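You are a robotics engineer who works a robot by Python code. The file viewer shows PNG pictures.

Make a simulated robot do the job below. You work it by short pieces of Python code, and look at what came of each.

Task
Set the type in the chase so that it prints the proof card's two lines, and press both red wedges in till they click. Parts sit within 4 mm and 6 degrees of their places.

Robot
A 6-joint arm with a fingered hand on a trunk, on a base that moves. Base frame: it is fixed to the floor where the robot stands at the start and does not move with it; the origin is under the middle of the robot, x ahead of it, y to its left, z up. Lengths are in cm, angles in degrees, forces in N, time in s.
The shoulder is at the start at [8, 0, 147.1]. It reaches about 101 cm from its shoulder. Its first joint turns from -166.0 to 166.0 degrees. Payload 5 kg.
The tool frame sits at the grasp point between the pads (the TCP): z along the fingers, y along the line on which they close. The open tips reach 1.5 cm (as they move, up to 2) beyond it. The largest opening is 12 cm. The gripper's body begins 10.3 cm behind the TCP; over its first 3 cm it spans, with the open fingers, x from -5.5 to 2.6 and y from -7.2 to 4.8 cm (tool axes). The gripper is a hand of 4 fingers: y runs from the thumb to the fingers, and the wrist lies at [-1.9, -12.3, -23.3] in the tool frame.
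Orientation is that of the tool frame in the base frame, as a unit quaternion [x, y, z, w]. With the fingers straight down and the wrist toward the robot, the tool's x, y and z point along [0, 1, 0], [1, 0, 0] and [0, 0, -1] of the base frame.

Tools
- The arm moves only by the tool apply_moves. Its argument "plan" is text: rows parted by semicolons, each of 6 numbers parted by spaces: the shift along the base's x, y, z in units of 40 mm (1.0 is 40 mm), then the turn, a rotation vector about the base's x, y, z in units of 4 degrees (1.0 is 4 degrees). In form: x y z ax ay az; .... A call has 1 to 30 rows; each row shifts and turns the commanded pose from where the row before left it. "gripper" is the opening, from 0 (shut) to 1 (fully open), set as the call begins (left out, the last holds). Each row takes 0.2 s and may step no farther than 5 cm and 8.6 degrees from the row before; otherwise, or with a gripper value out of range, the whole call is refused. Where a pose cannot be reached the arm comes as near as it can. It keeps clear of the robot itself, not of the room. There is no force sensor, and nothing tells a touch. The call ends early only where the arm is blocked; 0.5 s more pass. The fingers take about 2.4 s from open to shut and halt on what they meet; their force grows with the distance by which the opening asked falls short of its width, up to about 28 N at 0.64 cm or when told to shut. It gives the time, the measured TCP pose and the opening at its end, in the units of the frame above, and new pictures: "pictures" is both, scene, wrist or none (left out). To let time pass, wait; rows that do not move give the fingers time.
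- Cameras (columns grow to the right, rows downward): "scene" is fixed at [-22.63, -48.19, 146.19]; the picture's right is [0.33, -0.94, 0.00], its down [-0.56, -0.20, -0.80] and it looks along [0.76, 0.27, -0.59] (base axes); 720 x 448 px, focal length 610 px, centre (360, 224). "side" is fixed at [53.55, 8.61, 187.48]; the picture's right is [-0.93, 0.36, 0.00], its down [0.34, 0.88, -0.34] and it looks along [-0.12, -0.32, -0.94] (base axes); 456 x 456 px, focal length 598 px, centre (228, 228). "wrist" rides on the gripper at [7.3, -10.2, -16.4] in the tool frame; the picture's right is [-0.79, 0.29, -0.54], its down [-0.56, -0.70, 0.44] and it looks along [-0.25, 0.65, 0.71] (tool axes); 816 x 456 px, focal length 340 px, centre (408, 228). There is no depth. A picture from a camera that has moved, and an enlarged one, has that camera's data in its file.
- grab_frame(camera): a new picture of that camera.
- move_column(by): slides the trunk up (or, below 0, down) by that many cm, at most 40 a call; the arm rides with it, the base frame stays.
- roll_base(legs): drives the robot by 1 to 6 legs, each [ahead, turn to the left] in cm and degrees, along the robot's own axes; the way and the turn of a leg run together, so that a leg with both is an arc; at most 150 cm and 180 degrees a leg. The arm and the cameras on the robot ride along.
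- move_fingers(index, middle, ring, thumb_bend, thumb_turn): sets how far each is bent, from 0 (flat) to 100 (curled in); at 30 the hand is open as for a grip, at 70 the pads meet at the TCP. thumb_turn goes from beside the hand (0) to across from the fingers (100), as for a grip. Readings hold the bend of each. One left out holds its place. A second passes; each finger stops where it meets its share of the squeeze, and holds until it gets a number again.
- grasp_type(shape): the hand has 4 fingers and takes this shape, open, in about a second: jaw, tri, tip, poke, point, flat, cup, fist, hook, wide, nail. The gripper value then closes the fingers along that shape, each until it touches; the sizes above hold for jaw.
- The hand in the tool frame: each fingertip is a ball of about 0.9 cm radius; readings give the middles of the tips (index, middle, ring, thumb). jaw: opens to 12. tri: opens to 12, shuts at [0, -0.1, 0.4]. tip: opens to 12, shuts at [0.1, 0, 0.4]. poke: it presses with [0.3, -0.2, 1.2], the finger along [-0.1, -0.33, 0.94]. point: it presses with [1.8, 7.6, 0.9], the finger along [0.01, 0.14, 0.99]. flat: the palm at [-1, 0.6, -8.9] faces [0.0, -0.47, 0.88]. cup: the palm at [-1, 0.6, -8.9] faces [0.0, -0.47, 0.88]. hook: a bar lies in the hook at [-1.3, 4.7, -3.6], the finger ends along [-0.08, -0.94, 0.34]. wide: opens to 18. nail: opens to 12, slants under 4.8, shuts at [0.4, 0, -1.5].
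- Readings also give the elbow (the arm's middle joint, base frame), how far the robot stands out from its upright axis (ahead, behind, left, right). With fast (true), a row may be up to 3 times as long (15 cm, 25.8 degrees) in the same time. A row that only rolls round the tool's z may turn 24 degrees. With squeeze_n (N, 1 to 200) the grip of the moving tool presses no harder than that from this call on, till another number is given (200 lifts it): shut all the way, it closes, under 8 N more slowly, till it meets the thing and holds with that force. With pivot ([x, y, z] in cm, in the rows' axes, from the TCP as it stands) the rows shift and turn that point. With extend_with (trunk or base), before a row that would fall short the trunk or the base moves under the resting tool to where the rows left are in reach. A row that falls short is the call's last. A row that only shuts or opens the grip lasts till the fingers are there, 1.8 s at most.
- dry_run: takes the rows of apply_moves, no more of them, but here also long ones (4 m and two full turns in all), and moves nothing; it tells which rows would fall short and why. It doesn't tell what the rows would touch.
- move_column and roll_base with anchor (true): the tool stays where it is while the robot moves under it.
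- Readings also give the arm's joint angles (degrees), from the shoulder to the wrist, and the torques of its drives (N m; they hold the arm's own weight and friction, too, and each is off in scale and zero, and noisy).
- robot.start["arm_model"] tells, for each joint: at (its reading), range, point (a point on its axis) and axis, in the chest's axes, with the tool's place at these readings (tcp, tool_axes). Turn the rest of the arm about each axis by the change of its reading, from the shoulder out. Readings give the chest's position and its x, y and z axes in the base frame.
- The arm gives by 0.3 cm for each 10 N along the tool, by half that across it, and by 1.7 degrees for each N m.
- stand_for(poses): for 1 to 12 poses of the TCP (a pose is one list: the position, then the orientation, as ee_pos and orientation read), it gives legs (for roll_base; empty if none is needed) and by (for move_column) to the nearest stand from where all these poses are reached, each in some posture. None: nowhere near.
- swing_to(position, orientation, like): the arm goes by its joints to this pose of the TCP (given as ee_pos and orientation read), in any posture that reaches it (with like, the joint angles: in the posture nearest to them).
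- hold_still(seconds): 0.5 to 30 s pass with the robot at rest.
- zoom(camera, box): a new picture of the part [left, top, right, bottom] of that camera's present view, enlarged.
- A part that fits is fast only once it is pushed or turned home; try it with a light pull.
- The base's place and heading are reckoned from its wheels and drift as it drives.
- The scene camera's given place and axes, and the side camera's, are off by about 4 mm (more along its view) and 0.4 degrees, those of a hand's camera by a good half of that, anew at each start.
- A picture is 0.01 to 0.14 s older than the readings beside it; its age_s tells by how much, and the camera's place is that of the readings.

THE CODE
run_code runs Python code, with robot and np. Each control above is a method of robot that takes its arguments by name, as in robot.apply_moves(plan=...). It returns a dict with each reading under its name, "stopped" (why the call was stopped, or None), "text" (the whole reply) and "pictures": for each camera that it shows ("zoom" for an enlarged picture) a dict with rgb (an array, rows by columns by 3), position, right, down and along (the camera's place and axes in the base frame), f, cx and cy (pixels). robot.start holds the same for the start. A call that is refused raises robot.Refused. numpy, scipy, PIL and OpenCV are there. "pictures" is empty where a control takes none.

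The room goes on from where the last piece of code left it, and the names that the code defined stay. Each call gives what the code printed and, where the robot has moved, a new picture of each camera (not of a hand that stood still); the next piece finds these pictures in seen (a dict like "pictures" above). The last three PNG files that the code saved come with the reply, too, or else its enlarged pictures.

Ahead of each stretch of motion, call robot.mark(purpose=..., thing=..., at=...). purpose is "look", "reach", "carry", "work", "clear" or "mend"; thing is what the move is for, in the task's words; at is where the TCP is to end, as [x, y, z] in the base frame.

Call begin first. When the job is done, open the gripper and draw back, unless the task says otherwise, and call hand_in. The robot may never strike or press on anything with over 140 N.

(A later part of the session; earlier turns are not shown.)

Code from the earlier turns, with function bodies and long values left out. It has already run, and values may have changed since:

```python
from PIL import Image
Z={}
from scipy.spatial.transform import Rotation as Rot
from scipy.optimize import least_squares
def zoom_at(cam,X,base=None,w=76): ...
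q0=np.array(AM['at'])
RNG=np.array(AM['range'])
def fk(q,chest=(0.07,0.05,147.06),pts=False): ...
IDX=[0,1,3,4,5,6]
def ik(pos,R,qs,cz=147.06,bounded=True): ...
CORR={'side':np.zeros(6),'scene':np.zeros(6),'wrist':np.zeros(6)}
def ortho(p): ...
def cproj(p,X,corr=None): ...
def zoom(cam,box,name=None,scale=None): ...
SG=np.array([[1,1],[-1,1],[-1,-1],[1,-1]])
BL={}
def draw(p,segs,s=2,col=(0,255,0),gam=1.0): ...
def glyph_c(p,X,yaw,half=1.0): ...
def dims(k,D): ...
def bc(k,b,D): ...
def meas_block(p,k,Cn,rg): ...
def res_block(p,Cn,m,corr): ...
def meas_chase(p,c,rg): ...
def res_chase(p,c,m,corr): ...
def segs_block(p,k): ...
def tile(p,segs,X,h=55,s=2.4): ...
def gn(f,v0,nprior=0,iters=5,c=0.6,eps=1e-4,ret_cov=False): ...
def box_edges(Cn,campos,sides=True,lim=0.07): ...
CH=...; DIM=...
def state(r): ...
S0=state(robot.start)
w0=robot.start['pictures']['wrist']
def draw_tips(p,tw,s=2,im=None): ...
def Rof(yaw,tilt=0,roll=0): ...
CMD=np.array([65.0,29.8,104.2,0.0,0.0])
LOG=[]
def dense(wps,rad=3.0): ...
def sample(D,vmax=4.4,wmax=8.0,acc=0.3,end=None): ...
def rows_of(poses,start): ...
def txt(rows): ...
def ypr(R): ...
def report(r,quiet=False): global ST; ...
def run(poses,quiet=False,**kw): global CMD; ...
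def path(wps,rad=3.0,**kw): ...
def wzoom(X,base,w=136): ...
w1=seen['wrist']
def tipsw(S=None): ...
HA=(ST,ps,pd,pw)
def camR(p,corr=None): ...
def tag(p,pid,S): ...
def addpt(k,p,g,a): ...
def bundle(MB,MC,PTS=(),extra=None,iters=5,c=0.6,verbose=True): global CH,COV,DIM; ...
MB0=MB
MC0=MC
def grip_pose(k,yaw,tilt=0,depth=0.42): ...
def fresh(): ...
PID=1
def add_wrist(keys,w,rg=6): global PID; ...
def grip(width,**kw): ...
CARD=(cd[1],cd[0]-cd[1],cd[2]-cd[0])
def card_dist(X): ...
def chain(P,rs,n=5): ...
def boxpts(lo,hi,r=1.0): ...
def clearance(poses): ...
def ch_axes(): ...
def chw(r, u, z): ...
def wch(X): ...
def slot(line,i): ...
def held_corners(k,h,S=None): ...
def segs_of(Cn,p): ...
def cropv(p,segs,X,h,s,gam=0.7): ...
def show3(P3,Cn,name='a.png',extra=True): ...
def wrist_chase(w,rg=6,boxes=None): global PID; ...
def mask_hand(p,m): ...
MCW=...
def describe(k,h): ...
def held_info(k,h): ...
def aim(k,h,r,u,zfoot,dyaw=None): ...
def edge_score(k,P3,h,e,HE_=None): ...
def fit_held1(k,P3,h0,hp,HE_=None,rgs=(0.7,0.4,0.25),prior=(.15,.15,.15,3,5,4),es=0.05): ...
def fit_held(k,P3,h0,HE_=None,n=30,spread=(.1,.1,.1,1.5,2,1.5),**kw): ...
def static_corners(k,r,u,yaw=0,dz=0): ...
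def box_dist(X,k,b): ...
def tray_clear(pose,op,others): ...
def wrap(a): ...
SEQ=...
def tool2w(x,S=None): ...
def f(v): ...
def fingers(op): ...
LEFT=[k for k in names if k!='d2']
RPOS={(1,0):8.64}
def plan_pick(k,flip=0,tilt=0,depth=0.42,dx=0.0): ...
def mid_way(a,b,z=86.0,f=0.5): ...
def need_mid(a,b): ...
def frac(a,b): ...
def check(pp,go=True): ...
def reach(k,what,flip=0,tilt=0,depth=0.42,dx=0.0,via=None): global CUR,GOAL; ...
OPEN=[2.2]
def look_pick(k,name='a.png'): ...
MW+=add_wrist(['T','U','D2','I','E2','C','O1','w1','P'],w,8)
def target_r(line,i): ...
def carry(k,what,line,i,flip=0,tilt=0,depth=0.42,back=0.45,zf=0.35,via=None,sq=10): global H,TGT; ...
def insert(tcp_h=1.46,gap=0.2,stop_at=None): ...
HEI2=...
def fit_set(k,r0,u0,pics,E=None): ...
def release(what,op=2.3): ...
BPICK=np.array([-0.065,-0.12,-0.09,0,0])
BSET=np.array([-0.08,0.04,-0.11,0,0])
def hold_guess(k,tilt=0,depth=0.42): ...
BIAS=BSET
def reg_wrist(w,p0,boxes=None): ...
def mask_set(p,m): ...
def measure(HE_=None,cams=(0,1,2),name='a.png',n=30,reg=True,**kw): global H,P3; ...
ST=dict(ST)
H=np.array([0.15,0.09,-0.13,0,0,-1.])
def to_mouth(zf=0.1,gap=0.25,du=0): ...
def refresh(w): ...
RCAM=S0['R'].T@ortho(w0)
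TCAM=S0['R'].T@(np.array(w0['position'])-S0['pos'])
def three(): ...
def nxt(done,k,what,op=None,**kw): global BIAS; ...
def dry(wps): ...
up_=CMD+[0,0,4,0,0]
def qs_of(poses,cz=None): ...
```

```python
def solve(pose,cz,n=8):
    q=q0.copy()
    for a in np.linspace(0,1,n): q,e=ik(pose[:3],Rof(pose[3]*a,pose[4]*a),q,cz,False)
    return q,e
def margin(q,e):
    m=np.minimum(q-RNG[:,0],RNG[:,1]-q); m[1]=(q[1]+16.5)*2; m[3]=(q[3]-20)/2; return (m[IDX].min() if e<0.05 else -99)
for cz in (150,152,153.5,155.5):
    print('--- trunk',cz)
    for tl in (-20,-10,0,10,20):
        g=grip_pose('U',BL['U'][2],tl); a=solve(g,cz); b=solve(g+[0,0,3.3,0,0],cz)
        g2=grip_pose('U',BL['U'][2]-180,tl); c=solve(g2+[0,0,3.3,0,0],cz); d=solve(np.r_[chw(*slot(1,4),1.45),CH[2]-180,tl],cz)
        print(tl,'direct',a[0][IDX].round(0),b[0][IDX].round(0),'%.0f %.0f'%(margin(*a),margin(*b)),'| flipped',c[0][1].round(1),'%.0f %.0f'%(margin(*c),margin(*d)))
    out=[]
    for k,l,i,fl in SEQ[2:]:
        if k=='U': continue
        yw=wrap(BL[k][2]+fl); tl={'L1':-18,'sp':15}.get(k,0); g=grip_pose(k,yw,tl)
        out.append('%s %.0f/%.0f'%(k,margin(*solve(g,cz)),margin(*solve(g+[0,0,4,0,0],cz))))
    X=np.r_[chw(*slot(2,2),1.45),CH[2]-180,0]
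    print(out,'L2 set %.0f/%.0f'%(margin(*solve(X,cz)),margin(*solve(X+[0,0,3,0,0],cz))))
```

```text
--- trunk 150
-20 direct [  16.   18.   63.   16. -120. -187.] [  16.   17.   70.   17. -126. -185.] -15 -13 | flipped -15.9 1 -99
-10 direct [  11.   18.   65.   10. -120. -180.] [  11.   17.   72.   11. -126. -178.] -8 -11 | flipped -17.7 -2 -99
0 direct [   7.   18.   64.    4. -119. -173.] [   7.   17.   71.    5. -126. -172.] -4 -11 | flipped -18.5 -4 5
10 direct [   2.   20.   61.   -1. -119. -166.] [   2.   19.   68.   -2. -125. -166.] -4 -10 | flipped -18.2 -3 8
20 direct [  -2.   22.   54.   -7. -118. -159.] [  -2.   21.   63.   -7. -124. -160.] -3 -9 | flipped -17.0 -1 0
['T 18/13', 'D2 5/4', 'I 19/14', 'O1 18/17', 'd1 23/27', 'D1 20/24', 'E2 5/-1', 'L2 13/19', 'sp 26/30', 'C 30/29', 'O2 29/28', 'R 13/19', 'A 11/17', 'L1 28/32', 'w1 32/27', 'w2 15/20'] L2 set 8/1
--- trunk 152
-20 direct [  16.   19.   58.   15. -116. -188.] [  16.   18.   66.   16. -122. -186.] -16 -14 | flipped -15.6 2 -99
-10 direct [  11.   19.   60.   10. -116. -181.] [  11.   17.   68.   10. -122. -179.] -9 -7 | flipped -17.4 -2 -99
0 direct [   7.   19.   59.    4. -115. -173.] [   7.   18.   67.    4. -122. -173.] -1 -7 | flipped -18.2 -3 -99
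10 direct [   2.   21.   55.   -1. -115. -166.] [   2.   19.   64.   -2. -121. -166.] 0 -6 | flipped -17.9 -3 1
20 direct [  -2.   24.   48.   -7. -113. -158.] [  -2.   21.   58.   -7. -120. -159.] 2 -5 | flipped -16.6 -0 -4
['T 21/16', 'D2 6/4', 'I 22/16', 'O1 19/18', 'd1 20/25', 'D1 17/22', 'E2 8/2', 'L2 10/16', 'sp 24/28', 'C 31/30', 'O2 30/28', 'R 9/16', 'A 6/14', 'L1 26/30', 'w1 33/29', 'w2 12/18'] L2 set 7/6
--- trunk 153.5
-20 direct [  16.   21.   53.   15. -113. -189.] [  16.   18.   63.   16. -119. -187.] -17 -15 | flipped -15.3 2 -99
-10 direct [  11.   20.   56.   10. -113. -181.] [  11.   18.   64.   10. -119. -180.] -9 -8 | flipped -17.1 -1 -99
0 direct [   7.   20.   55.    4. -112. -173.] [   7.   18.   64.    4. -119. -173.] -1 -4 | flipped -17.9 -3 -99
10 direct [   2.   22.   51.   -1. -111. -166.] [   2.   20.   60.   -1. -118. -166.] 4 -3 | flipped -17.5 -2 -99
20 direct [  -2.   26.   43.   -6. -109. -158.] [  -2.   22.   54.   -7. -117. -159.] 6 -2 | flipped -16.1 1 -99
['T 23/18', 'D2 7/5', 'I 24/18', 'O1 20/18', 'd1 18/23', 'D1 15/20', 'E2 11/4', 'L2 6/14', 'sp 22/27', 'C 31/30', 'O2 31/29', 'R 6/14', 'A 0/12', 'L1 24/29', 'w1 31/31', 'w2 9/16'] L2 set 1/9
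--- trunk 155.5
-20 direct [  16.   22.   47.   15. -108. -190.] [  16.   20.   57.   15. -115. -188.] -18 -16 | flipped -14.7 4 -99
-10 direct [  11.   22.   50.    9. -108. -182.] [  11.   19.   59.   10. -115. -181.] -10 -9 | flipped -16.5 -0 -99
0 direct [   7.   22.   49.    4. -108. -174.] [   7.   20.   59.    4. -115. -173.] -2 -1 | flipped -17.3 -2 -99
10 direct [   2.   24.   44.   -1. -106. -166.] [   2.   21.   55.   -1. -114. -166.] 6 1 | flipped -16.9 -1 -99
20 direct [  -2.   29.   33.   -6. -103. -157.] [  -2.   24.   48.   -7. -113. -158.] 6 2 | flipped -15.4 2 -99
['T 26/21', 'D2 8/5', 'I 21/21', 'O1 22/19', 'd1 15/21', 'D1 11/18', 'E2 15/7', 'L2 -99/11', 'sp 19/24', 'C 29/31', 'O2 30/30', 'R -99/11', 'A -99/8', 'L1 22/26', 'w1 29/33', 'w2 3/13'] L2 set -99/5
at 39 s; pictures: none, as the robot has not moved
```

```python
def ik_fast(pos,R,q,cz):
    q=q.copy(); ch=(0.07,0.05,cz)
    def f(q):
        p,Rr=fk(q,ch); return np.r_[p-pos,30*Rot.from_matrix(Rr@R.T).as_rotvec()]
    for it in range(12):
        r=f(q)
        if np.linalg.norm(r)<0.02: break
        J=np.stack([(f(q+0.01*np.eye(7)[i])-r)/0.01 for i in IDX],1)
        dq=-np.linalg.solve(J.T@J+1e-5*np.eye(6),J.T@r); dq*=min(1,15/np.abs(dq).max()); q[IDX]+=dq
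    return q,np.linalg.norm(r)
def path_margin(pp):
    q=ST['q'].copy(); m=[]
    for p in pp:
        q,e=ik_fast(p[:3],Rof(p[3],p[4]),q,ST['chest'][2]); m.append(margin(q,e))
    return np.array(m)
def route(a,b,g,r0,r1,zmid=86.0):
    """shortest smooth way a->b->g that is free of the card and inside the arm's range"""
    cands=[[]]
    for x,y in [(45.5,-20.5),(48,-18),(50,-15),(53,-13),(50,-9),(43,-22),(55,-9),(42,-16)]:
        da=np.linalg.norm(a[:2]-[x,y]); db=np.linalg.norm(b[:2]-[x,y]); f0=da/(da+db)
        for f in (f0,min(1,f0+0.25),max(0,f0-0.25)):
            cands.append([np.r_[x,y,max(zmid,(a[2]+b[2])/2),a[3]+(b[3]-a[3])*f,a[4]+(b[4]-a[4])*f]])
    opts=[]
    for m in cands:
        D=dense([CMD,a]+m+[b,g],[r0]+[8]*len(m)+[r1]); d=np.diff(D,axis=0)
        cost=np.maximum(np.linalg.norm(d[:,:3],axis=1)/4.4,np.linalg.norm(d[:,3:],axis=1)/8).sum()+0.05*np.linalg.norm(d[:,:3],axis=1).sum()
        opts.append((cost,D,m))
    opts.sort(key=lambda o:o[0]); need=min(3.5,clearance(CMD)[0]-0.3,clearance(g)[0]-0.3,clearance(a)[0]-0.3,clearance(b)[0]-0.3)
    for cost,D,m in opts:
        pp=sample(D); pp=np.vstack([pp[:-1],pp[-2]+(pp[-1]-pp[-2])*0.75,pp[-1]])
        if clearance(pp).min()<need: continue
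        pm=path_margin(pp)
        if pm.min()<min(4,pm[0]-0.5,pm[-4:].min()-0.5) or pm.min()<0: continue
        print('via',np.round(m,0).tolist(),'joint margin %.0f'%pm.min()); return pp
    raise RuntimeError('no route')
def check(pp):
    sub=pp if len(pp)<=30 else pp[np.unique(np.linspace(0,len(pp)-1,30).round().astype(int))]
    d=robot.dry_run(plan=txt(rows_of(sub,CMD)))['text'].split('\n')[0]
    c=clearance(pp); print(len(pp),'rows; card clearance %.1f;'%c.min(),d)
    assert 'every row is in reach' in d and c.min()>0.5
def reach(k,what,flip=0,tilt=0,depth=0.42,dx=0.0,zb=85.3,yaw=None):
    global CUR,GOAL
    g,op=plan_pick(k,flip,tilt,depth,dx); CUR=k
    GOAL=g.copy(); g=g-BPICK
    a=CMD.copy(); a[2]=max(a[2],85.3); b=g.copy(); b[2]=zb
    pp=route(a,b,g,2.0,2.2 if zb>85 else 1.2); check(pp)
    robot.mark(purpose='reach',thing=what,at=list(g[:3]))
    kw={} if abs(op-OPEN[0])<0.25 else {'gripper':op/12}
    if kw: OPEN[0]=op
    run(pp,**kw)
def carry(k,what,line,i,flip=0,tilt=0,depth=0.42,back=0.45,zf=0.3,sq=10,lift=4.5,zb=2.6):
    global H,TGT
    H=hold_guess(k,tilt,depth); TGT=(k,line,i,flip)
    rr=target_r(line,i); uu=slot(line,i)[1]; yw=CH[2]+flip
    Rt=Rof(yw,tilt); hh=dims(k,DIM)[2]; foot=H[:3]+Rot.from_rotvec(H[3:],degrees=True).apply([0,0,hh])
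    g=np.r_[chw(rr-back,uu,zf)-Rt@foot,yw+(H[5]),tilt]-BSET
    a=CMD.copy(); a[2]+=lift; b=g.copy(); b[:3]+=np.array([0,0,zb])-0.5*ch_axes()[0]
    pp=route(a,b,g,1.5 if lift>4 else 0.8,2.0); check(pp)
    if k in LEFT:
        grip(0,squeeze_n=sq); OPEN[0]=0
        assert 1.0<ST['w']<1.7, 'grip width'
        LEFT.remove(k)
    robot.mark(purpose='carry',thing=what,at=list(chw(rr,uu,1.45)))
    run(pp)
def column(by):
    z=ST['chest'][2]; r=robot.move_column(by=by); CMD[2]+=by; report(r); print('trunk moved %.2f'%(ST['chest'][2]-z))
BSET=np.array([-0.05,0.0,-0.09,0,0])
column(8.8)
reach('T','type: T'); w=look_pick('T')
```

```text
t 40.1 pos [ 32.36 -45.13  90.22] err [-0.13 -0.13 -0.22] yaw err -0.01 tilt 0.12 roll 0.19 w 2.43 chest z 155.78 stopped None
trunk moved 8.72
T open 2.3 dy 0.00 clear 0.36 [(0.48, 'D2'), (2.34, 'w1')]
via [[43.0, -22.0, 88.0, -68.0, 0.0]] joint margin 12
17 rows; card clearance 11.2; every row is in reach
t 44.0 pos [48.03  2.54 81.21] err [-0.03 -0.02  0.02] yaw err 0.24 tilt -0.24 roll -0.21 w 2.43 chest z 155.76 stopped None
sort top in tool [ 0.13 -0.07  0.11] wanted [0.08 0.   0.  ] model shift [0.07 0.17 0.18] tips [[0.09, 2.15, 0.53], [0.01, -2.06, 0.22]]
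at 44 s; pictures: scene, wrist, side, a.png
```

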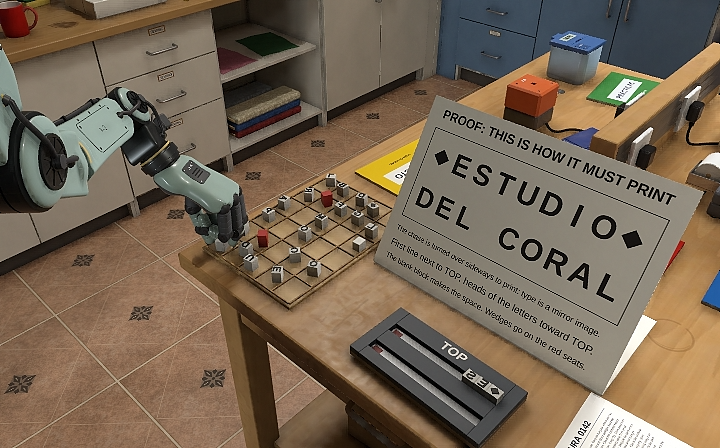

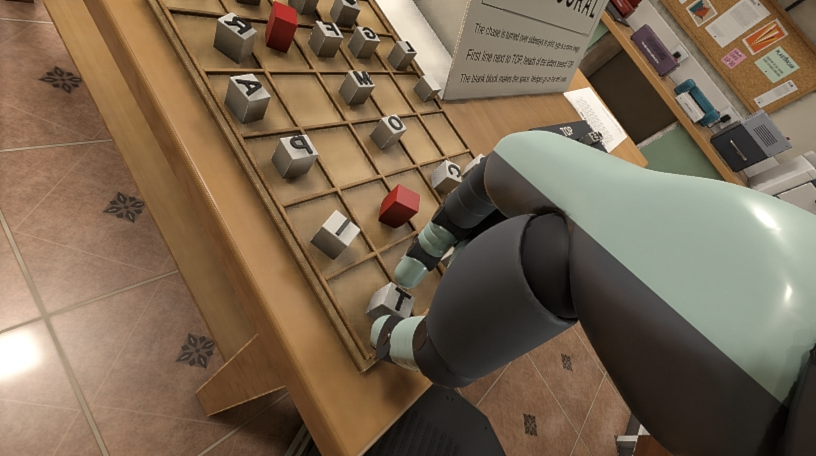

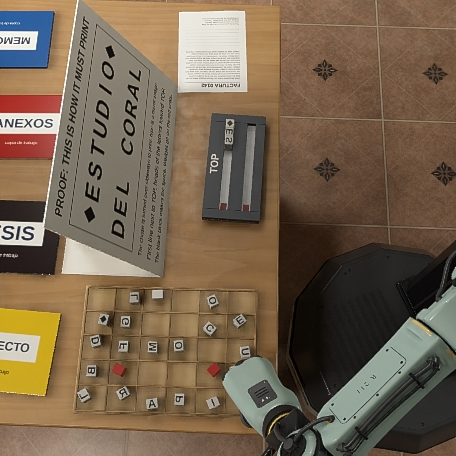

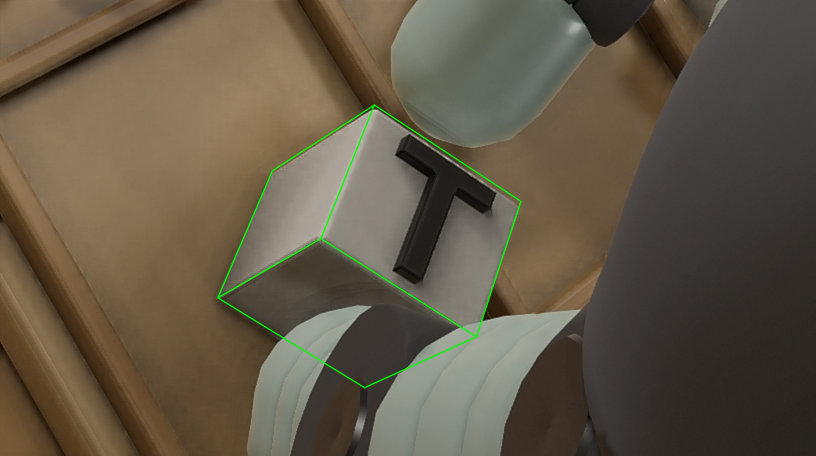

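```python
MW+=add_wrist(['I','w1','P','A','R','O2','M','F','w2'],w,10)
r=bundle(MB0+MW,MC0+MCW,verbose=False)
for i in range(len(MW)-9,len(MW)):
    k,p,m=MW[i]; MW[i]=(k,p,meas_block(p,k,bc(k,BL[k],DIM),5))
r=bundle(MB0+MW,MC0+MCW)
def reg_tray(w,keys=None):
    """true tool pose at this stop from the sorts left in the tray"""
    global PID
    if keys is None:
        keys=[]
        for k in LEFT:
            if k==CUR: continue
            uv=cproj(w,bc(k,BL[k],DIM)); d=(BL[k][[0,1,3]]-w['position'])@w['along']
            if d>5 and uv.min()>5 and uv[:,1].max()<450 and (uv[:,0].max()<365 or uv[:,1].max()<128) and uv[:,0].max()<810: keys.append((d,k))
        keys=[k for d,k in sorted(keys)[:5]]
    PID+=1; key=('p',PID); ps=[]
    for k in keys:
        p=wzoom(BL[k][[0,1,3]]-[0,0,1],w); tag(p,PID,ST); ps.append((k,p))
    e=np.zeros(6)
    if len(ps)>=2:
        for rg in (14,6,3):
            CORR[key]=e; M=[(k,p,meas_block(p,k,bc(k,BL[k],DIM),rg)) for k,p in ps]
            def f(v):
                cc={k:CORR[k] for k in ('side','scene','wrist')}; cc[key]=v
                return np.r_[np.concatenate([res_block(p,bc(k,BL[k],DIM),m,cc)*0.3 for k,p,m in M if len(m)]),v/[.07,.07,.07,.12,.12,.12]*0.5]
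            e,r=gn(f,e,6,6,c=1.5 if rg>10 else 0.5)
    CORR.pop(key,None); return e,keys
def look_pick(k,name='a.png'):
    global INTOOL
    w=fresh(); refresh(w); e,keys=reg_tray(w)
    p=zoom('wrist',[328,262,464,338]); Re=Rot.from_rotvec(np.radians(e[3:])).as_matrix(); c0=ST['pos'].copy()
    p['R0']=Re@ortho(p); p['position']=c0+Re@(np.array(p['position'])-c0)+e[:3]; ST['pos']=c0+e[:3]; ST['R']=Re@ST['R']
    b=BL[k].copy(); v=np.zeros(3)
    for rg in (12,6,3):
        m=meas_block(p,k,bc(k,b[:3]+v,DIM),rg); cc=dict(CORR)
        v,r=gn(lambda v:np.r_[res_block(p,bc(k,b[:3]+v,DIM),m,cc)*0.3,v/[.2,.2,1.]*0.3],v,3,6,c=0.6 if rg<10 else 2)
    X=np.r_[b[:2]+v[:2],b[3]]; t=(X-ST['pos'])@ST['R']; X0=(b[[0,1,3]]-GOAL[:3])@Rof(*GOAL[3:]); INTOOL=(t,X0)
    print('pose fix',e.round(2),keys,'\nsort top in tool',t.round(2),'wanted',X0.round(2),'model shift',v.round(2),'tips',ST['tips'][[0,3]].tolist())
    Image.fromarray(draw(p,segs_of(bc(k,b[:3]+v,DIM),p),1,gam=.8)).save(name)
    return w
w=look_pick('T')
```

```text
cams [ 0.32 -0.19  0.06 -0.16 -0.11  0.22  0.19 -0.21 -1.19 -0.16  0.07 -0.03
 -0.01 -0.02  0.31  0.06  0.07 -0.17] 
DIM [78.891  1.868  1.573  2.122  1.748  2.762  1.825  1.538] 
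CH [ 32.812 -39.543 -25.54   80.043  22.939   6.184   4.985  19.271   1.704
   4.395] 
pose [-0.02  0.   -0.01  0.04  0.04 -0.05  0.05  0.   -0.02 -0.07 -0.08  0.02
 -0.02 -0.   -0.02  0.    0.01 -0.03 -0.05  0.04  0.02  0.02 -0.03  0.05
  0.04 -0.02  0.03 -0.   -0.04 -0.03 -0.   -0.04  0.    0.03 -0.02  0.04] med 0.218 sd z,chx,chy,yaw [0.056 0.036 0.04  0.046]
pose fix [-0.02 -0.05  0.02  0.08  0.    0.08] ['I', 'A', 'P', 'R', 'M'] 
sort top in tool [ 0.15 -0.12  0.23] wanted [ 0.15 -0.05  0.08] model shift [-0.02 -0.   -0.13] tips [[0.09, 2.15, 0.53], [0.01, -2.06, 0.22]]
at 44 s; pictures: a.png
```

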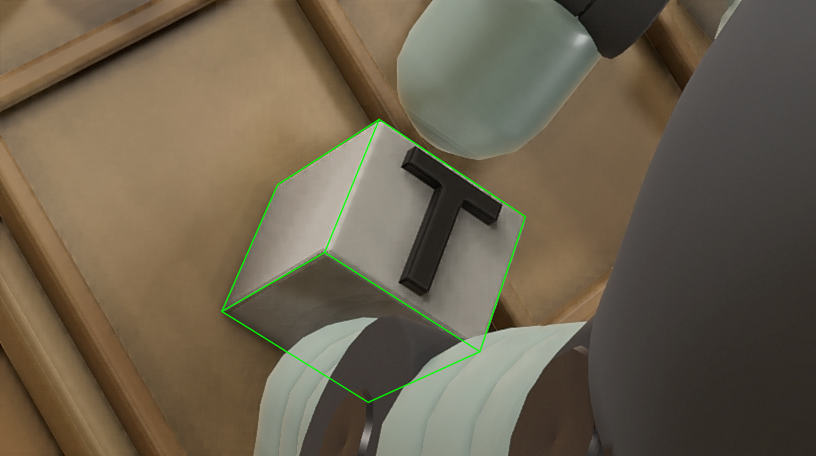

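```python
def settle_grip(tol=(0.2,0.2,0.11)):
    t,X0=INTOOL; want=np.array([X0[0],X0[1],X0[2]]); d=t-want
    if np.any(np.abs(d)>tol):
        g=CMD.copy(); g[:3]+=Rof(*CMD[3:])@d; run([g])
INTOOL=(INTOOL[0],np.array([0.08,0,0.03])); settle_grip()
for key in RPOS: RPOS[key]*=19.271/19.237
carry('T','type: T',1,3); measure()
```

```text
t 44.4 pos [48.04  2.6  80.88] err [-0.07 -0.09 -0.1 ] yaw err 0.24 tilt -0.24 roll -0.21 w 2.43 chest z 155.76 stopped None
via [[42.0, -16.0, 86.0, -73.0, 0.0]] joint margin 5
17 rows; card clearance 8.0; every row is in reach
t 45.9 pos [48.03  2.59 80.89] err [-0.08 -0.1  -0.09] yaw err 0.24 tilt -0.24 roll -0.10 w 1.23 chest z 155.76 stopped None
t 49.9 pos [ 33.72 -42.99  82.44] err [ 0.01 -0.22 -0.11] yaw err 0.04 tilt -0.04 roll 0.16 w 1.21 chest z 155.87 stopped None
settled by [-0.01  0.11  0.02]
pose fix [ 0.01 -0.11  0.04 -0.03 -0.08 -0.04] n 56 med 0.23
score 0.83, agree 20/30, med res 0.15 n 38, wrist offset [-0.    0.01 -0.01]
h [ 0.13 -0.08  0.01  0.58 -0.41 -2.13] | top [2.59 2.22 2.44] foot [2.6  2.2  0.32] yaw 1.1 lean r -0.3 u 0.7
target r 2.94 u 2.20 TCP above chase 2.45
at 50 s; pictures: scene, wrist, side, a.png
```

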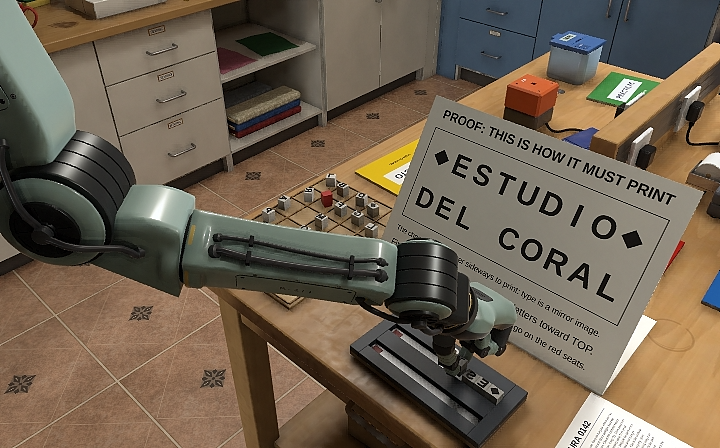

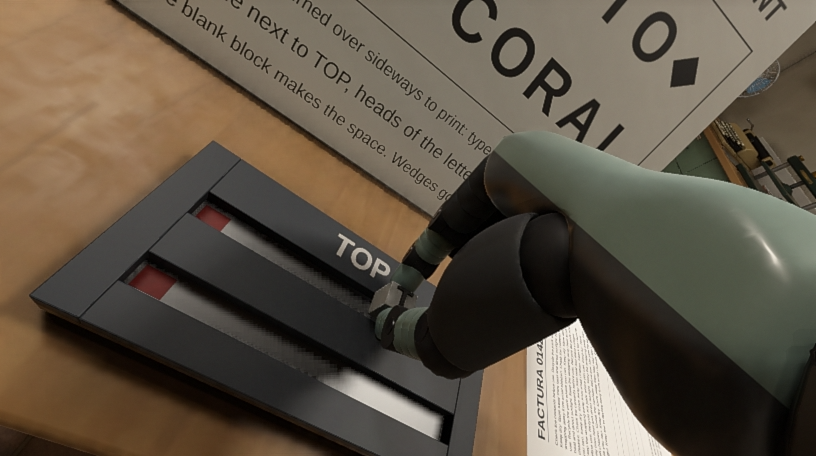

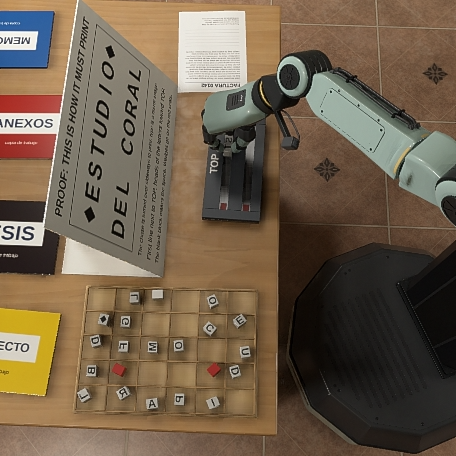

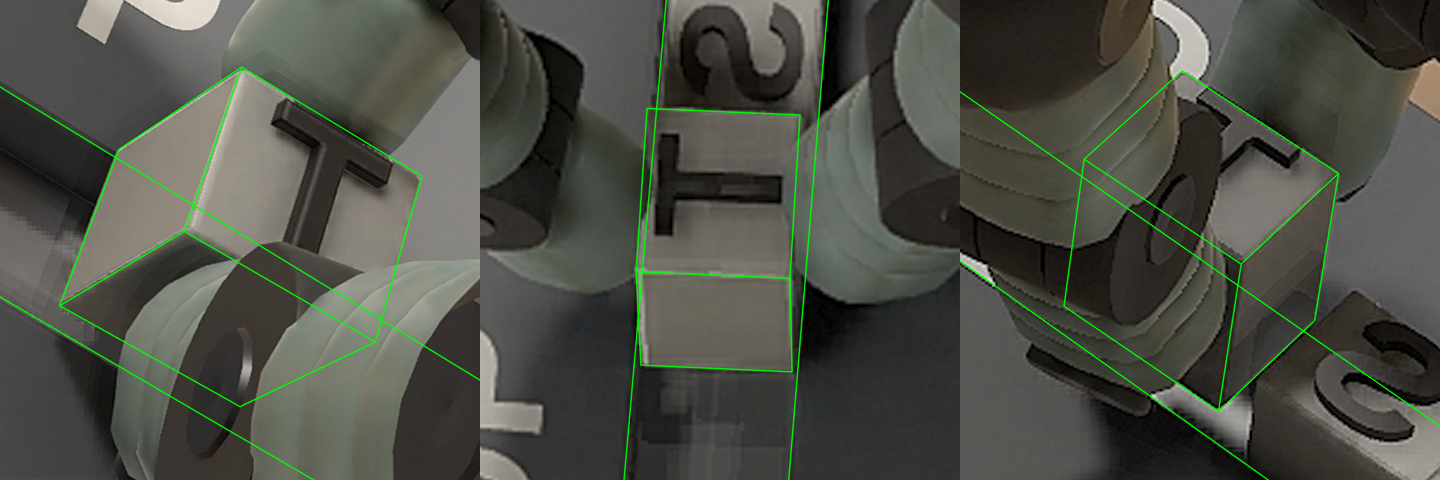

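```python
def put():
    insert(tcp_h=1.5); measure(HEI2,spread=(.08,.06,.06,1,1,1),n=15)
put()
```

```text
t 51.1 pos [ 33.46 -43.02  81.6 ] err [-0.1   0.06 -0.  ] yaw err 0.33 tilt 0.02 roll 0.26 w 1.21 chest z 155.87 stopped None
settled by [ 0.07 -0.15  0.11]
pose fix [ 0.05 -0.03 -0.03 -0.04 -0.01  0.01] n 55 med 0.15
score 0.83, agree 8/15, med res 0.18 n 24, wrist offset [-0.01 -0.01  0.01]
h [ 0.14 -0.07  0.06  1.32 -0.57 -1.33] | top [2.83 2.2  1.58] foot [ 2.85  2.15 -0.54] yaw -0.3 lean r -0.5 u 1.5
target r 2.94 u 2.20 TCP above chase 1.64
at 51 s; pictures: scene, wrist, side, a.png
```

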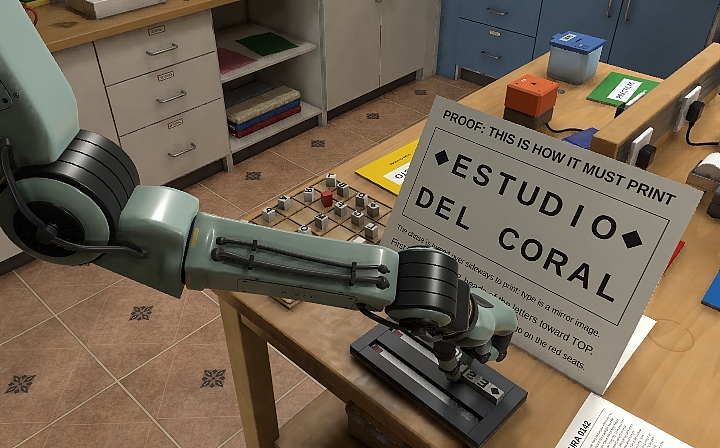

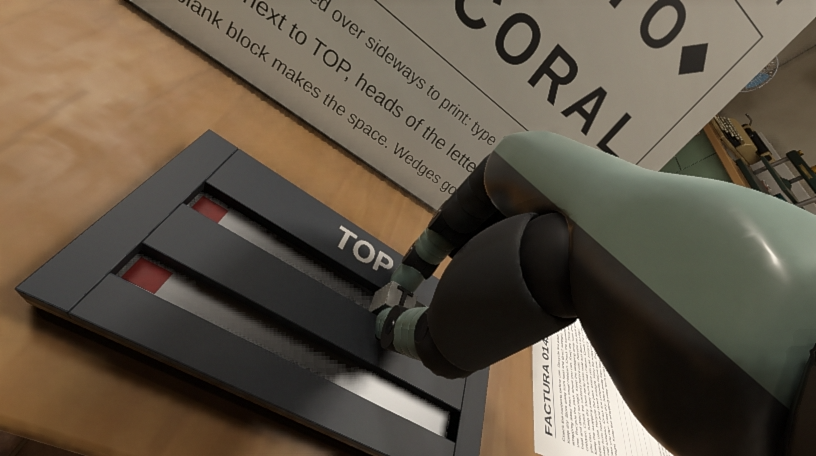

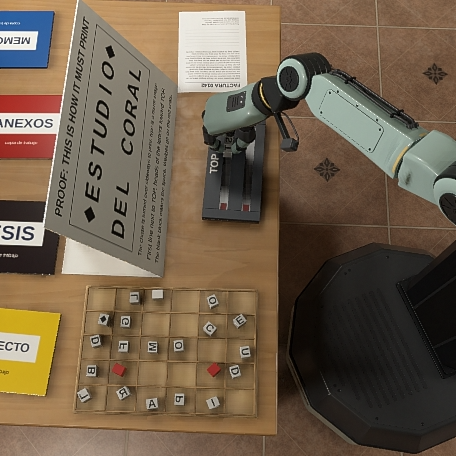

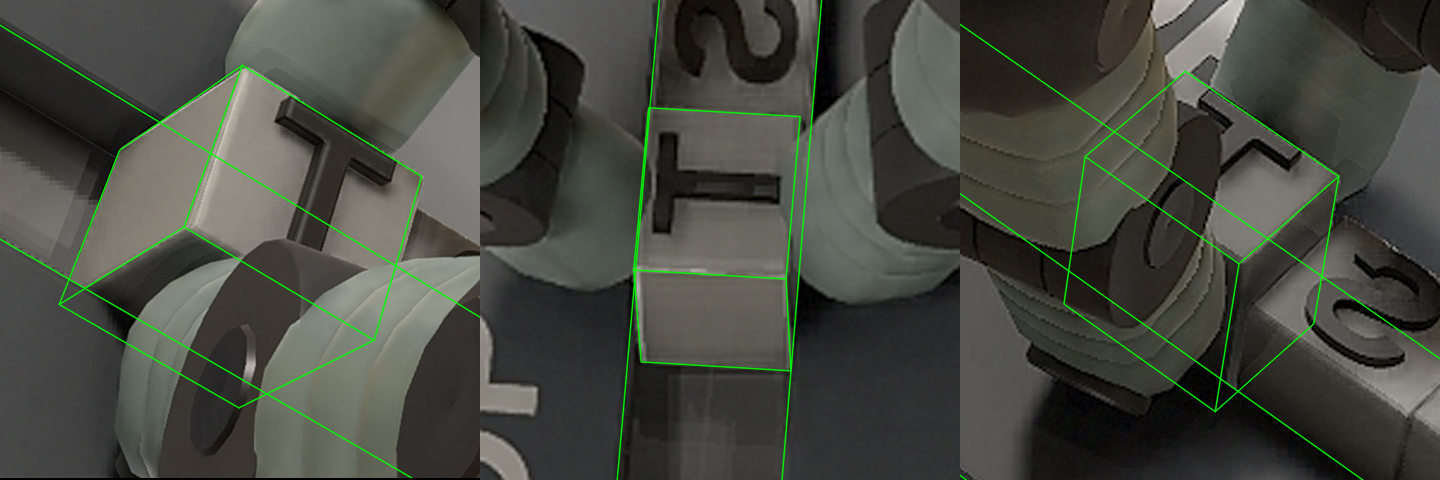

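```python
def finish(tcp_h=1.5):
    global H
    k,line,i,flip=TGT; t,b,yaw=held_info(k,H); rr=target_r(line,i); dz=ST['pos'][2]-CH[3]-tcp_h; m=(t[0]+b[0])/2
    if rr-m>0.06 or dz>0.17:
        g=CMD.copy(); g[:3]+=ch_axes()[0]*max(0,rr-m); g[2]-=max(0,min(dz,b[2]+0.88)); run([g])
def nxt(done,k,what,op=None,**kw):
    g,o=plan_pick(k,**{a:b for a,b in kw.items() if a not in('via','zb')})
    finish(); release(done,op or o)
    reach(k,what,**kw)
    return look_pick(k)
w=nxt('type: T','U','type: U',tilt=10,zb=83.6)
```

```text
U open 2.3 dy 0.00 clear 0.36 [(0.9, 'D2'), (1.4, 'w1')]
t 51.6 pos [ 33.46 -43.23  81.51] err [-0.05 -0.05  0.05] yaw err 0.33 tilt -0.10 roll 0.06 w 1.22 chest z 155.89 stopped None
t 53.1 pos [ 33.39 -43.25  81.42] err [-0.12 -0.07 -0.04] yaw err 0.33 tilt -0.20 roll 0.12 w 2.62 chest z 155.88 stopped None
settled by [ 0.02 -0.08  0.15]
set T [ 2.94  2.03  0.08 -0.01] res 0.32
U open 2.3 dy 0.00 clear 0.36 [(0.9, 'D2'), (1.4, 'w1')]
via [] joint margin 3
30 rows; card clearance 7.9; every row is in reach
t 59.5 pos [45.02 -4.67 80.89] err [-0.17 -0.11 -0.19] yaw err -0.23 tilt 10.29 roll 0.03 w 2.45 chest z 155.88 stopped None
pose fix [-0.02 -0.07 -0.12  0.1  -0.02  0.06] ['C', 'O1', 'E2'] 
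sort top in tool [ 0.07 -0.21 -0.02] wanted [0.15 0.   0.01] model shift [-0.04  0.05 -0.38] tips [[0.13, 1.98, 0.6], [0.03, -2.25, 0.27]]
at 60 s; pictures: scene, wrist, side, r.png, a.png
```

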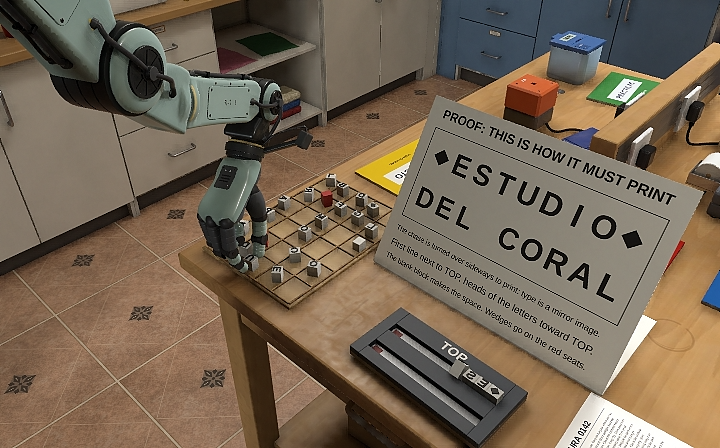

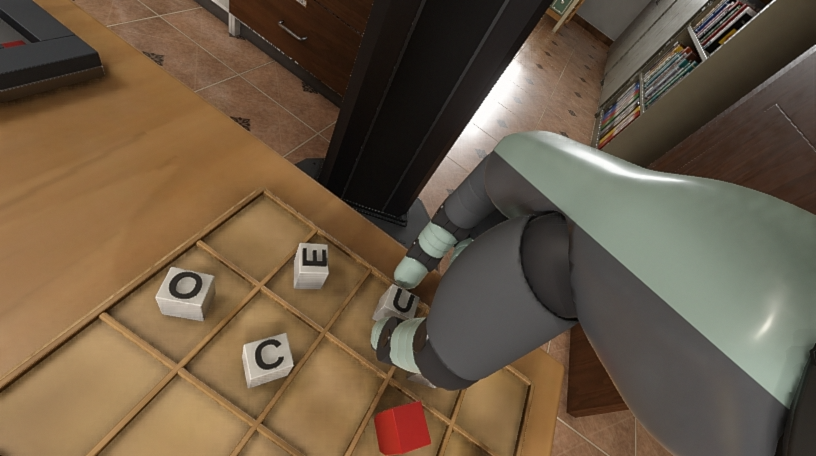

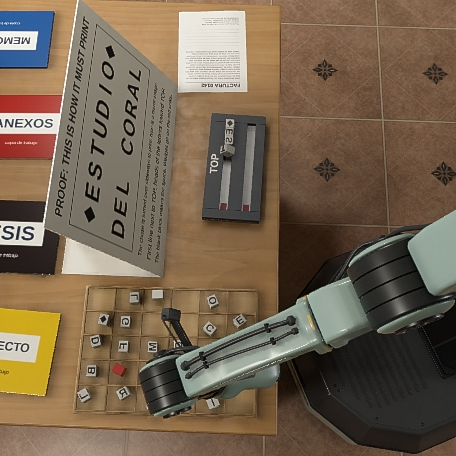

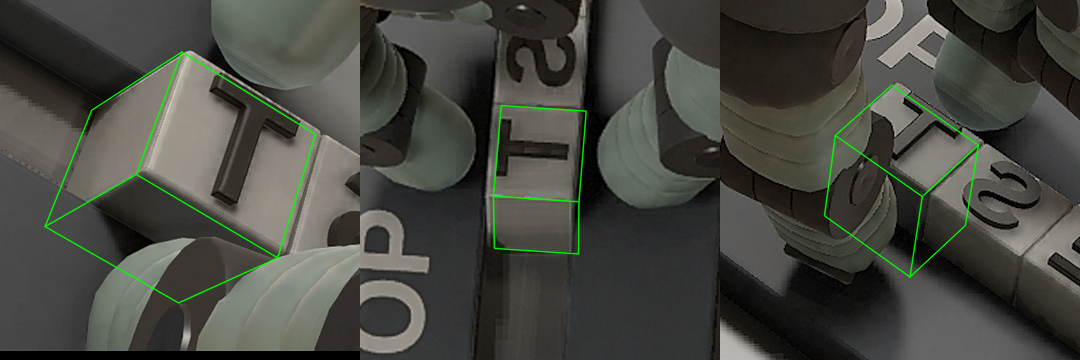

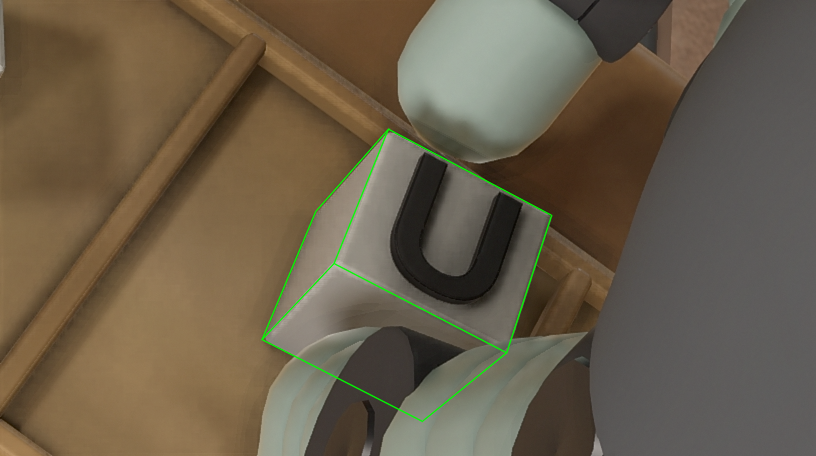

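```python
X=chw(3,2.2,1)
pd=zoom_at('side',X); ps=zoom_at('scene',X)
Image.fromarray(np.hstack([cropv(pd,[],X,150,2.8),cropv(ps,[],X,200,2.1)])).save('a.png')
for c,s in LOG[-4:]: print(c.round(2),s['pos'],s['tips'][[0,3]].tolist(),s['w'])
```

```text
[ 33.56 -43.08  81.6  -27.4    0.  ] [ 33.5765274  -43.20572474  81.68485531] [[0.25, 1.39, 0.48], [0.04, -1.57, 0.3]] 1.21
[ 33.51 -43.18  81.46 -27.4    0.  ] [ 33.46 -43.23  81.51] [[0.25, 1.39, 0.48], [0.04, -1.57, 0.3]] 1.22
[ 33.51 -43.18  81.46 -27.4    0.  ] [ 33.41149712 -43.32569833  81.57444862] [[0.06, 1.96, 0.4], [0.05, -2.15, 0.35]] 2.62
[ 45.19  -4.56  81.08 167.26  10.  ] [44.85996392 -4.67017812 80.98108982] [[0.13, 1.98, 0.6], [0.03, -2.25, 0.27]] 2.45
at 60 s; pictures: a.png
```

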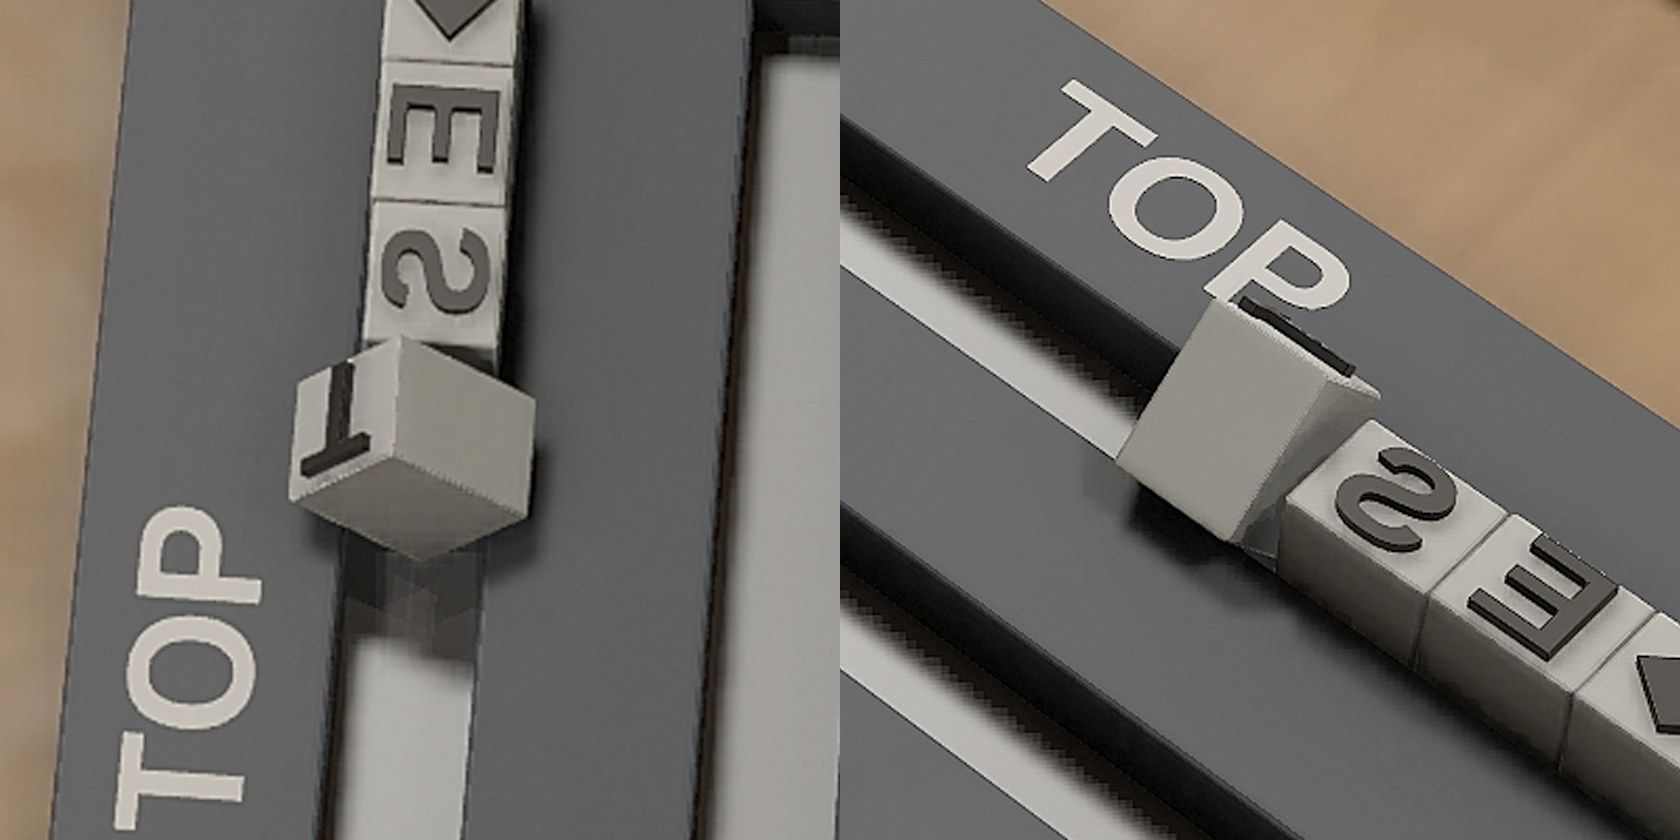

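```python
def uncrop(p,X,h,s,uv):
    u,v=cproj(p,X)*s; n=int(h*s); return (np.array(uv)+[int(u)-n,int(v)-n])/s
def free_corners(k,v):
    """v: centre in chase coords + rotation vector (deg) in chase axes (r,u,z); corners as box_corners"""
    w_,d_,h_=dims(k,DIM); L=np.c_[SG[:,0]*w_/2,SG[:,1]*d_/2,np.full(4,h_/2)]; L=np.vstack([L,L-[0,0,h_]])
    c=L@Rot.from_rotvec(v[3:],degrees=True).as_matrix().T+v[:3]; rt,up=ch_axes()
    return CH[[0,1,3]]+c[:,:1]*rt+c[:,1:2]*up+c[:,2:]*[0,0,1]
R_=Rot.from_euler('x',-45,degrees=True)*Rot.from_euler('z',90,degrees=True)
# corners: 0 head/right(D) 1 head/left(C) 2 foot/left(B) 3 foot/right(A)
obs=[(pd,i,uncrop(pd,X,150,2.8,uv)) for i,uv in [(3,(298,383)),(2,(403,337)),(1,(395,455)),(0,(290,497)),(6,(535,400)),(5,(528,515)),(4,(420,560))]]
obs+=[(ps,i,uncrop(ps,X,200,2.1,np.array(uv)-[840,0])) for i,uv in [(1,(1215,298)),(2,(1330,372)),(6,(1232,543)),(5,(1117,458)),(3,(1381,396))]]
def fit_pts(k,obs,v0):
    r=least_squares(lambda v:np.concatenate([cproj(p,free_corners(k,v)[i])-uv for p,i,uv in obs]),v0); return r.x,r.fun
vT,res=fit_pts('T',obs,np.r_[2.7,2.2,0.6,R_.as_rotvec(degrees=True)]); print(vT.round(2),res.round(1))
print(wch(free_corners('T',vT)).round(2)); RT=Rot.from_rotvec(vT[3:],degrees=True).as_matrix(); print('right,head,top axes (r,u,z)\n',RT.T.round(3))
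Cn=free_corners('T',vT)
Image.fromarray(np.hstack([cropv(pd,segs_of(Cn,pd),X,150,2),cropv(ps,segs_of(Cn,ps),X,200,1.5)])).save('a.png')
keep=CMD.copy(); c0=LOG[-2][0]; a=c0.copy(); a[2]=85.3; b=keep.copy(); b[2]=83.6
print((sample(dense([c0,a,b,keep],[2.0,1.2]))[:6]-c0).round(2))
```

```text
[  2.82   2.29   0.63 -37.96  37.32  84.79] [-0.3 -0.5 -0.7 -1.6 -1.  -1.1 -0.7  1.1 -0.3 -1.4 -0.7 -0.2  0.5  0.5
 -0.7 -0.3 -0.7  1.3 -1.4 -1.1 -0.9  1.7  0.7 -0.5]
[[ 2.01  3.7   0.65]
 [ 2.03  2.45  2.04]
 [ 3.6   2.47  2.04]
 [ 3.59  3.71  0.65]
 [ 2.04  2.12 -0.77]
 [ 2.05  0.87  0.62]
 [ 3.62  0.89  0.62]
 [ 3.61  2.13 -0.77]]
right,head,top axes (r,u,z)
 [[-0.007  0.668 -0.745]
 [-1.    -0.012 -0.002]
 [-0.01   0.744  0.668]]
[[0.000e+00 0.000e+00 9.100e-01 0.000e+00 0.000e+00]
 [3.000e-02 1.100e-01 3.110e+00 5.500e-01 3.000e-02]
 [4.100e-01 1.360e+00 3.780e+00 6.830e+00 3.500e-01]
 [8.800e-01 2.910e+00 3.710e+00 1.469e+01 7.500e-01]
 [1.350e+00 4.470e+00 3.640e+00 2.255e+01 1.160e+00]
 [1.820e+00 6.030e+00 3.570e+00 3.040e+01 1.560e+00]]
at 60 s; pictures: a.png
```

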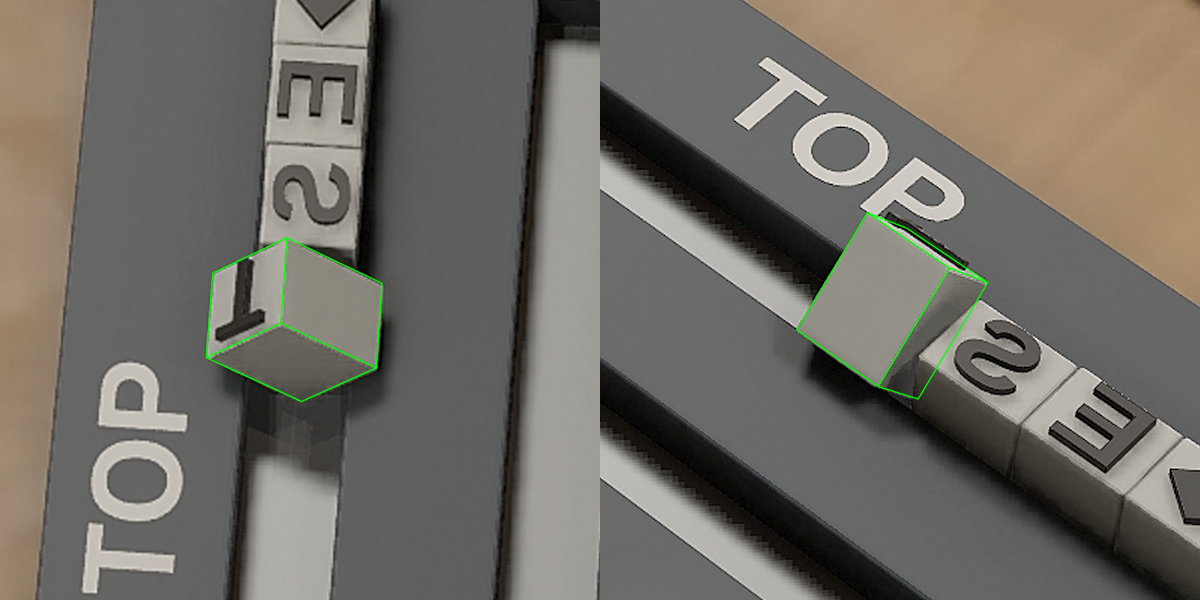

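```python
p=Z['seat']; top_=chw(-CH[4]/2,-CH[6],0)
for nm,uv in [('top',(318,580)),('seam',(317,636)),('bottom',(319,680))]:
    r=least_squares(lambda z:cproj(p,top_+[0,0,z[0]])-np.array(uv)/2,[0]); print(nm,r.x.round(2),r.fun.round(1))
# card foot, chase side
print(CARD[0])
for cz in (155.9,153,151.5,150):
    o=[]
    for tl in (-15,-24):
        for r_ in (2.8,0.0):
            X_=np.r_[chw(r_,2.3,1.5),CH[2]+90,-tl]; q,e=solve(X_,cz); o.append('%d r%.0f m%.0f card%.1f'%(-tl,r_,margin(q,e),clearance(X_)[0]))
    for tl in (-24,-33):
        X_=np.r_[chw(2.9,2.2,1.5),CH[2],tl]; q,e=solve(X_,cz); o.append('set %d m%.0f'%(tl,margin(q,e)))
    X_=np.r_[44,-23,80.5,-25,10]; q,e=solve(X_,cz); o.append('park m%.0f card%.1f'%(margin(q,e),clearance(X_)[0]))
    print(cz,o)
print(Rof(CH[2]+90,24).round(2), ch_axes())
```

```text
top [0.02] [-2.  0.]
seam [-1.] [-1.1  0. ]
bottom [-1.81] [-1.8  0. ]
[ 54.1077943  -23.68652056  78.571523  ]
155.9 ['15 r3 m-99 card7.3', '15 r0 m-99 card7.2', '24 r3 m-99 card5.4', '24 r0 m-99 card5.3', 'set -24 m29', 'set -33 m28', 'park m22 card5.7']
153 ['15 r3 m-99 card7.3', '15 r0 m-99 card7.2', '24 r3 m-99 card5.4', '24 r0 m-99 card5.3', 'set -24 m29', 'set -33 m25', 'park m20 card5.7']
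151.5 ['15 r3 m-99 card7.3', '15 r0 m-99 card7.2', '24 r3 m-99 card5.4', '24 r0 m-99 card5.3', 'set -24 m28', 'set -33 m24', 'park m19 card5.7']
150 ['15 r3 m-99 card7.3', '15 r0 m-99 card7.2', '24 r3 m-99 card5.4', '24 r0 m-99 card5.3', 'set -24 m27', 'set -33 m23', 'park m18 card5.7']
[[-0.82  0.43 -0.37]
 [ 0.39  0.9   0.18]
 [ 0.41  0.   -0.91]] (array([-0.43114649, -0.90228194,  0.        ]), array([ 0.90228194, -0.43114649,  0.        ]))
at 60 s; pictures: none, as the robot has not moved
```

```python
for cz in (150,148,146,144,142,140):
    o=[]
    for tl in (10,18,24):
        X_=np.r_[chw(0.0,2.3,1.5),CH[2]+90,tl]; q,e=solve(X_,cz); q2,e2=solve(X_+[0,0,3.5,0,0],cz); o.append('%d m%.0f/%.0f %s'%(tl,margin(q,e),margin(q2,e2),q[IDX].round(0)))
    print(cz,o)
    o=[]
    for k,l,i,fl in SEQ[4:]:
        yw=wrap(BL[k][2]+fl); tl={'L1':-18,'sp':15}.get(k,0); g=grip_pose(k,yw,tl)
        o.append('%s %.0f'%(k,min(margin(*solve(g,cz)),margin(*solve(g+[0,0,4,0,0],cz)))))
    print('   ',o,'park',margin(*solve(np.r_[44,-23,84.5,-25,0],cz)).round())
```

```text
150 ['10 m-99/6 [  64.   47.   12.   23.  -90. -131.]', '18 m-99/-99 [  62.   48.   12.   20.  -92. -125.]', '24 m-99/-99 [  61.   48.   12.   18.  -94. -121.]']
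    ['D2 4', 'I 14', 'O1 18', 'd1 22', 'D1 19', 'E2 -1', 'L2 13', 'sp 26', 'C 29', 'O2 28', 'R 13', 'A 10', 'L1 28', 'w1 27', 'w2 15'] park 13.0
148 ['10 m1/7 [  64.   44.   23.   23.  -97. -128.]', '18 m-99/-99 [  62.   49.   12.   20.  -95. -125.]', '24 m-99/-99 [  61.   49.   12.   18.  -97. -121.]']
    ['D2 4', 'I 11', 'O1 18', 'd1 25', 'D1 22', 'E2 -4', 'L2 16', 'sp 28', 'C 29', 'O2 28', 'R 16', 'A 14', 'L1 30', 'w1 24', 'w2 18'] park 13.0
146 ['10 m7/2 [  64.   39.   35.   24. -105. -125.]', '18 m-99/4 [  62.   50.   12.   20.  -97. -124.]', '24 m-99/-99 [  61.   50.   12.   18.  -99. -120.]']
    ['D2 4', 'I 8', 'O1 18', 'd1 27', 'D1 24', 'E2 -7', 'L2 19', 'sp 25', 'C 29', 'O2 28', 'R 19', 'A 12', 'L1 32', 'w1 21', 'w2 20'] park 13.0
144 ['10 m6/-1 [  64.   37.   42.   24. -109. -123.]', '18 m-4/1 [  62.   52.   12.   20.  -99. -123.]', '24 m-99/-99 [  61.   52.   12.   18. -101. -120.]']
    ['D2 4', 'I 6', 'O1 18', 'd1 29', 'D1 26', 'E2 -10', 'L2 21', 'sp 23', 'C 29', 'O2 28', 'R 21', 'A 9', 'L1 34', 'w1 19', 'w2 22'] park 14.0
142 ['10 m1/-5 [  64.   36.   48.   25. -114. -121.]', '18 m5/-4 [  62.   44.   31.   21. -110. -119.]', '24 m-99/0 [  61.   53.   12.   18. -103. -119.]']
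    ['D2 4', 'I 3', 'O1 18', 'd1 30', 'D1 28', 'E2 -13', 'L2 23', 'sp 20', 'C 27', 'O2 29', 'R 21', 'A 6', 'L1 35', 'w1 16', 'w2 24'] park 15.0
140 ['10 m-2/-8 [  64.   35.   53.   26. -117. -119.]', '18 m-0/-7 [  62.   42.   39.   22. -115. -117.]', '24 m-4/-5 [  61.   54.   13.   18. -106. -118.]']
    ['D2 5', 'I 1', 'O1 19', 'd1 32', 'D1 29', 'E2 -15', 'L2 25', 'sp 18', 'C 24', 'O2 29', 'R 18', 'A 3', 'L1 37', 'w1 13', 'w2 26'] park 16.0
at 60 s; pictures: none, as the robot has not moved
```

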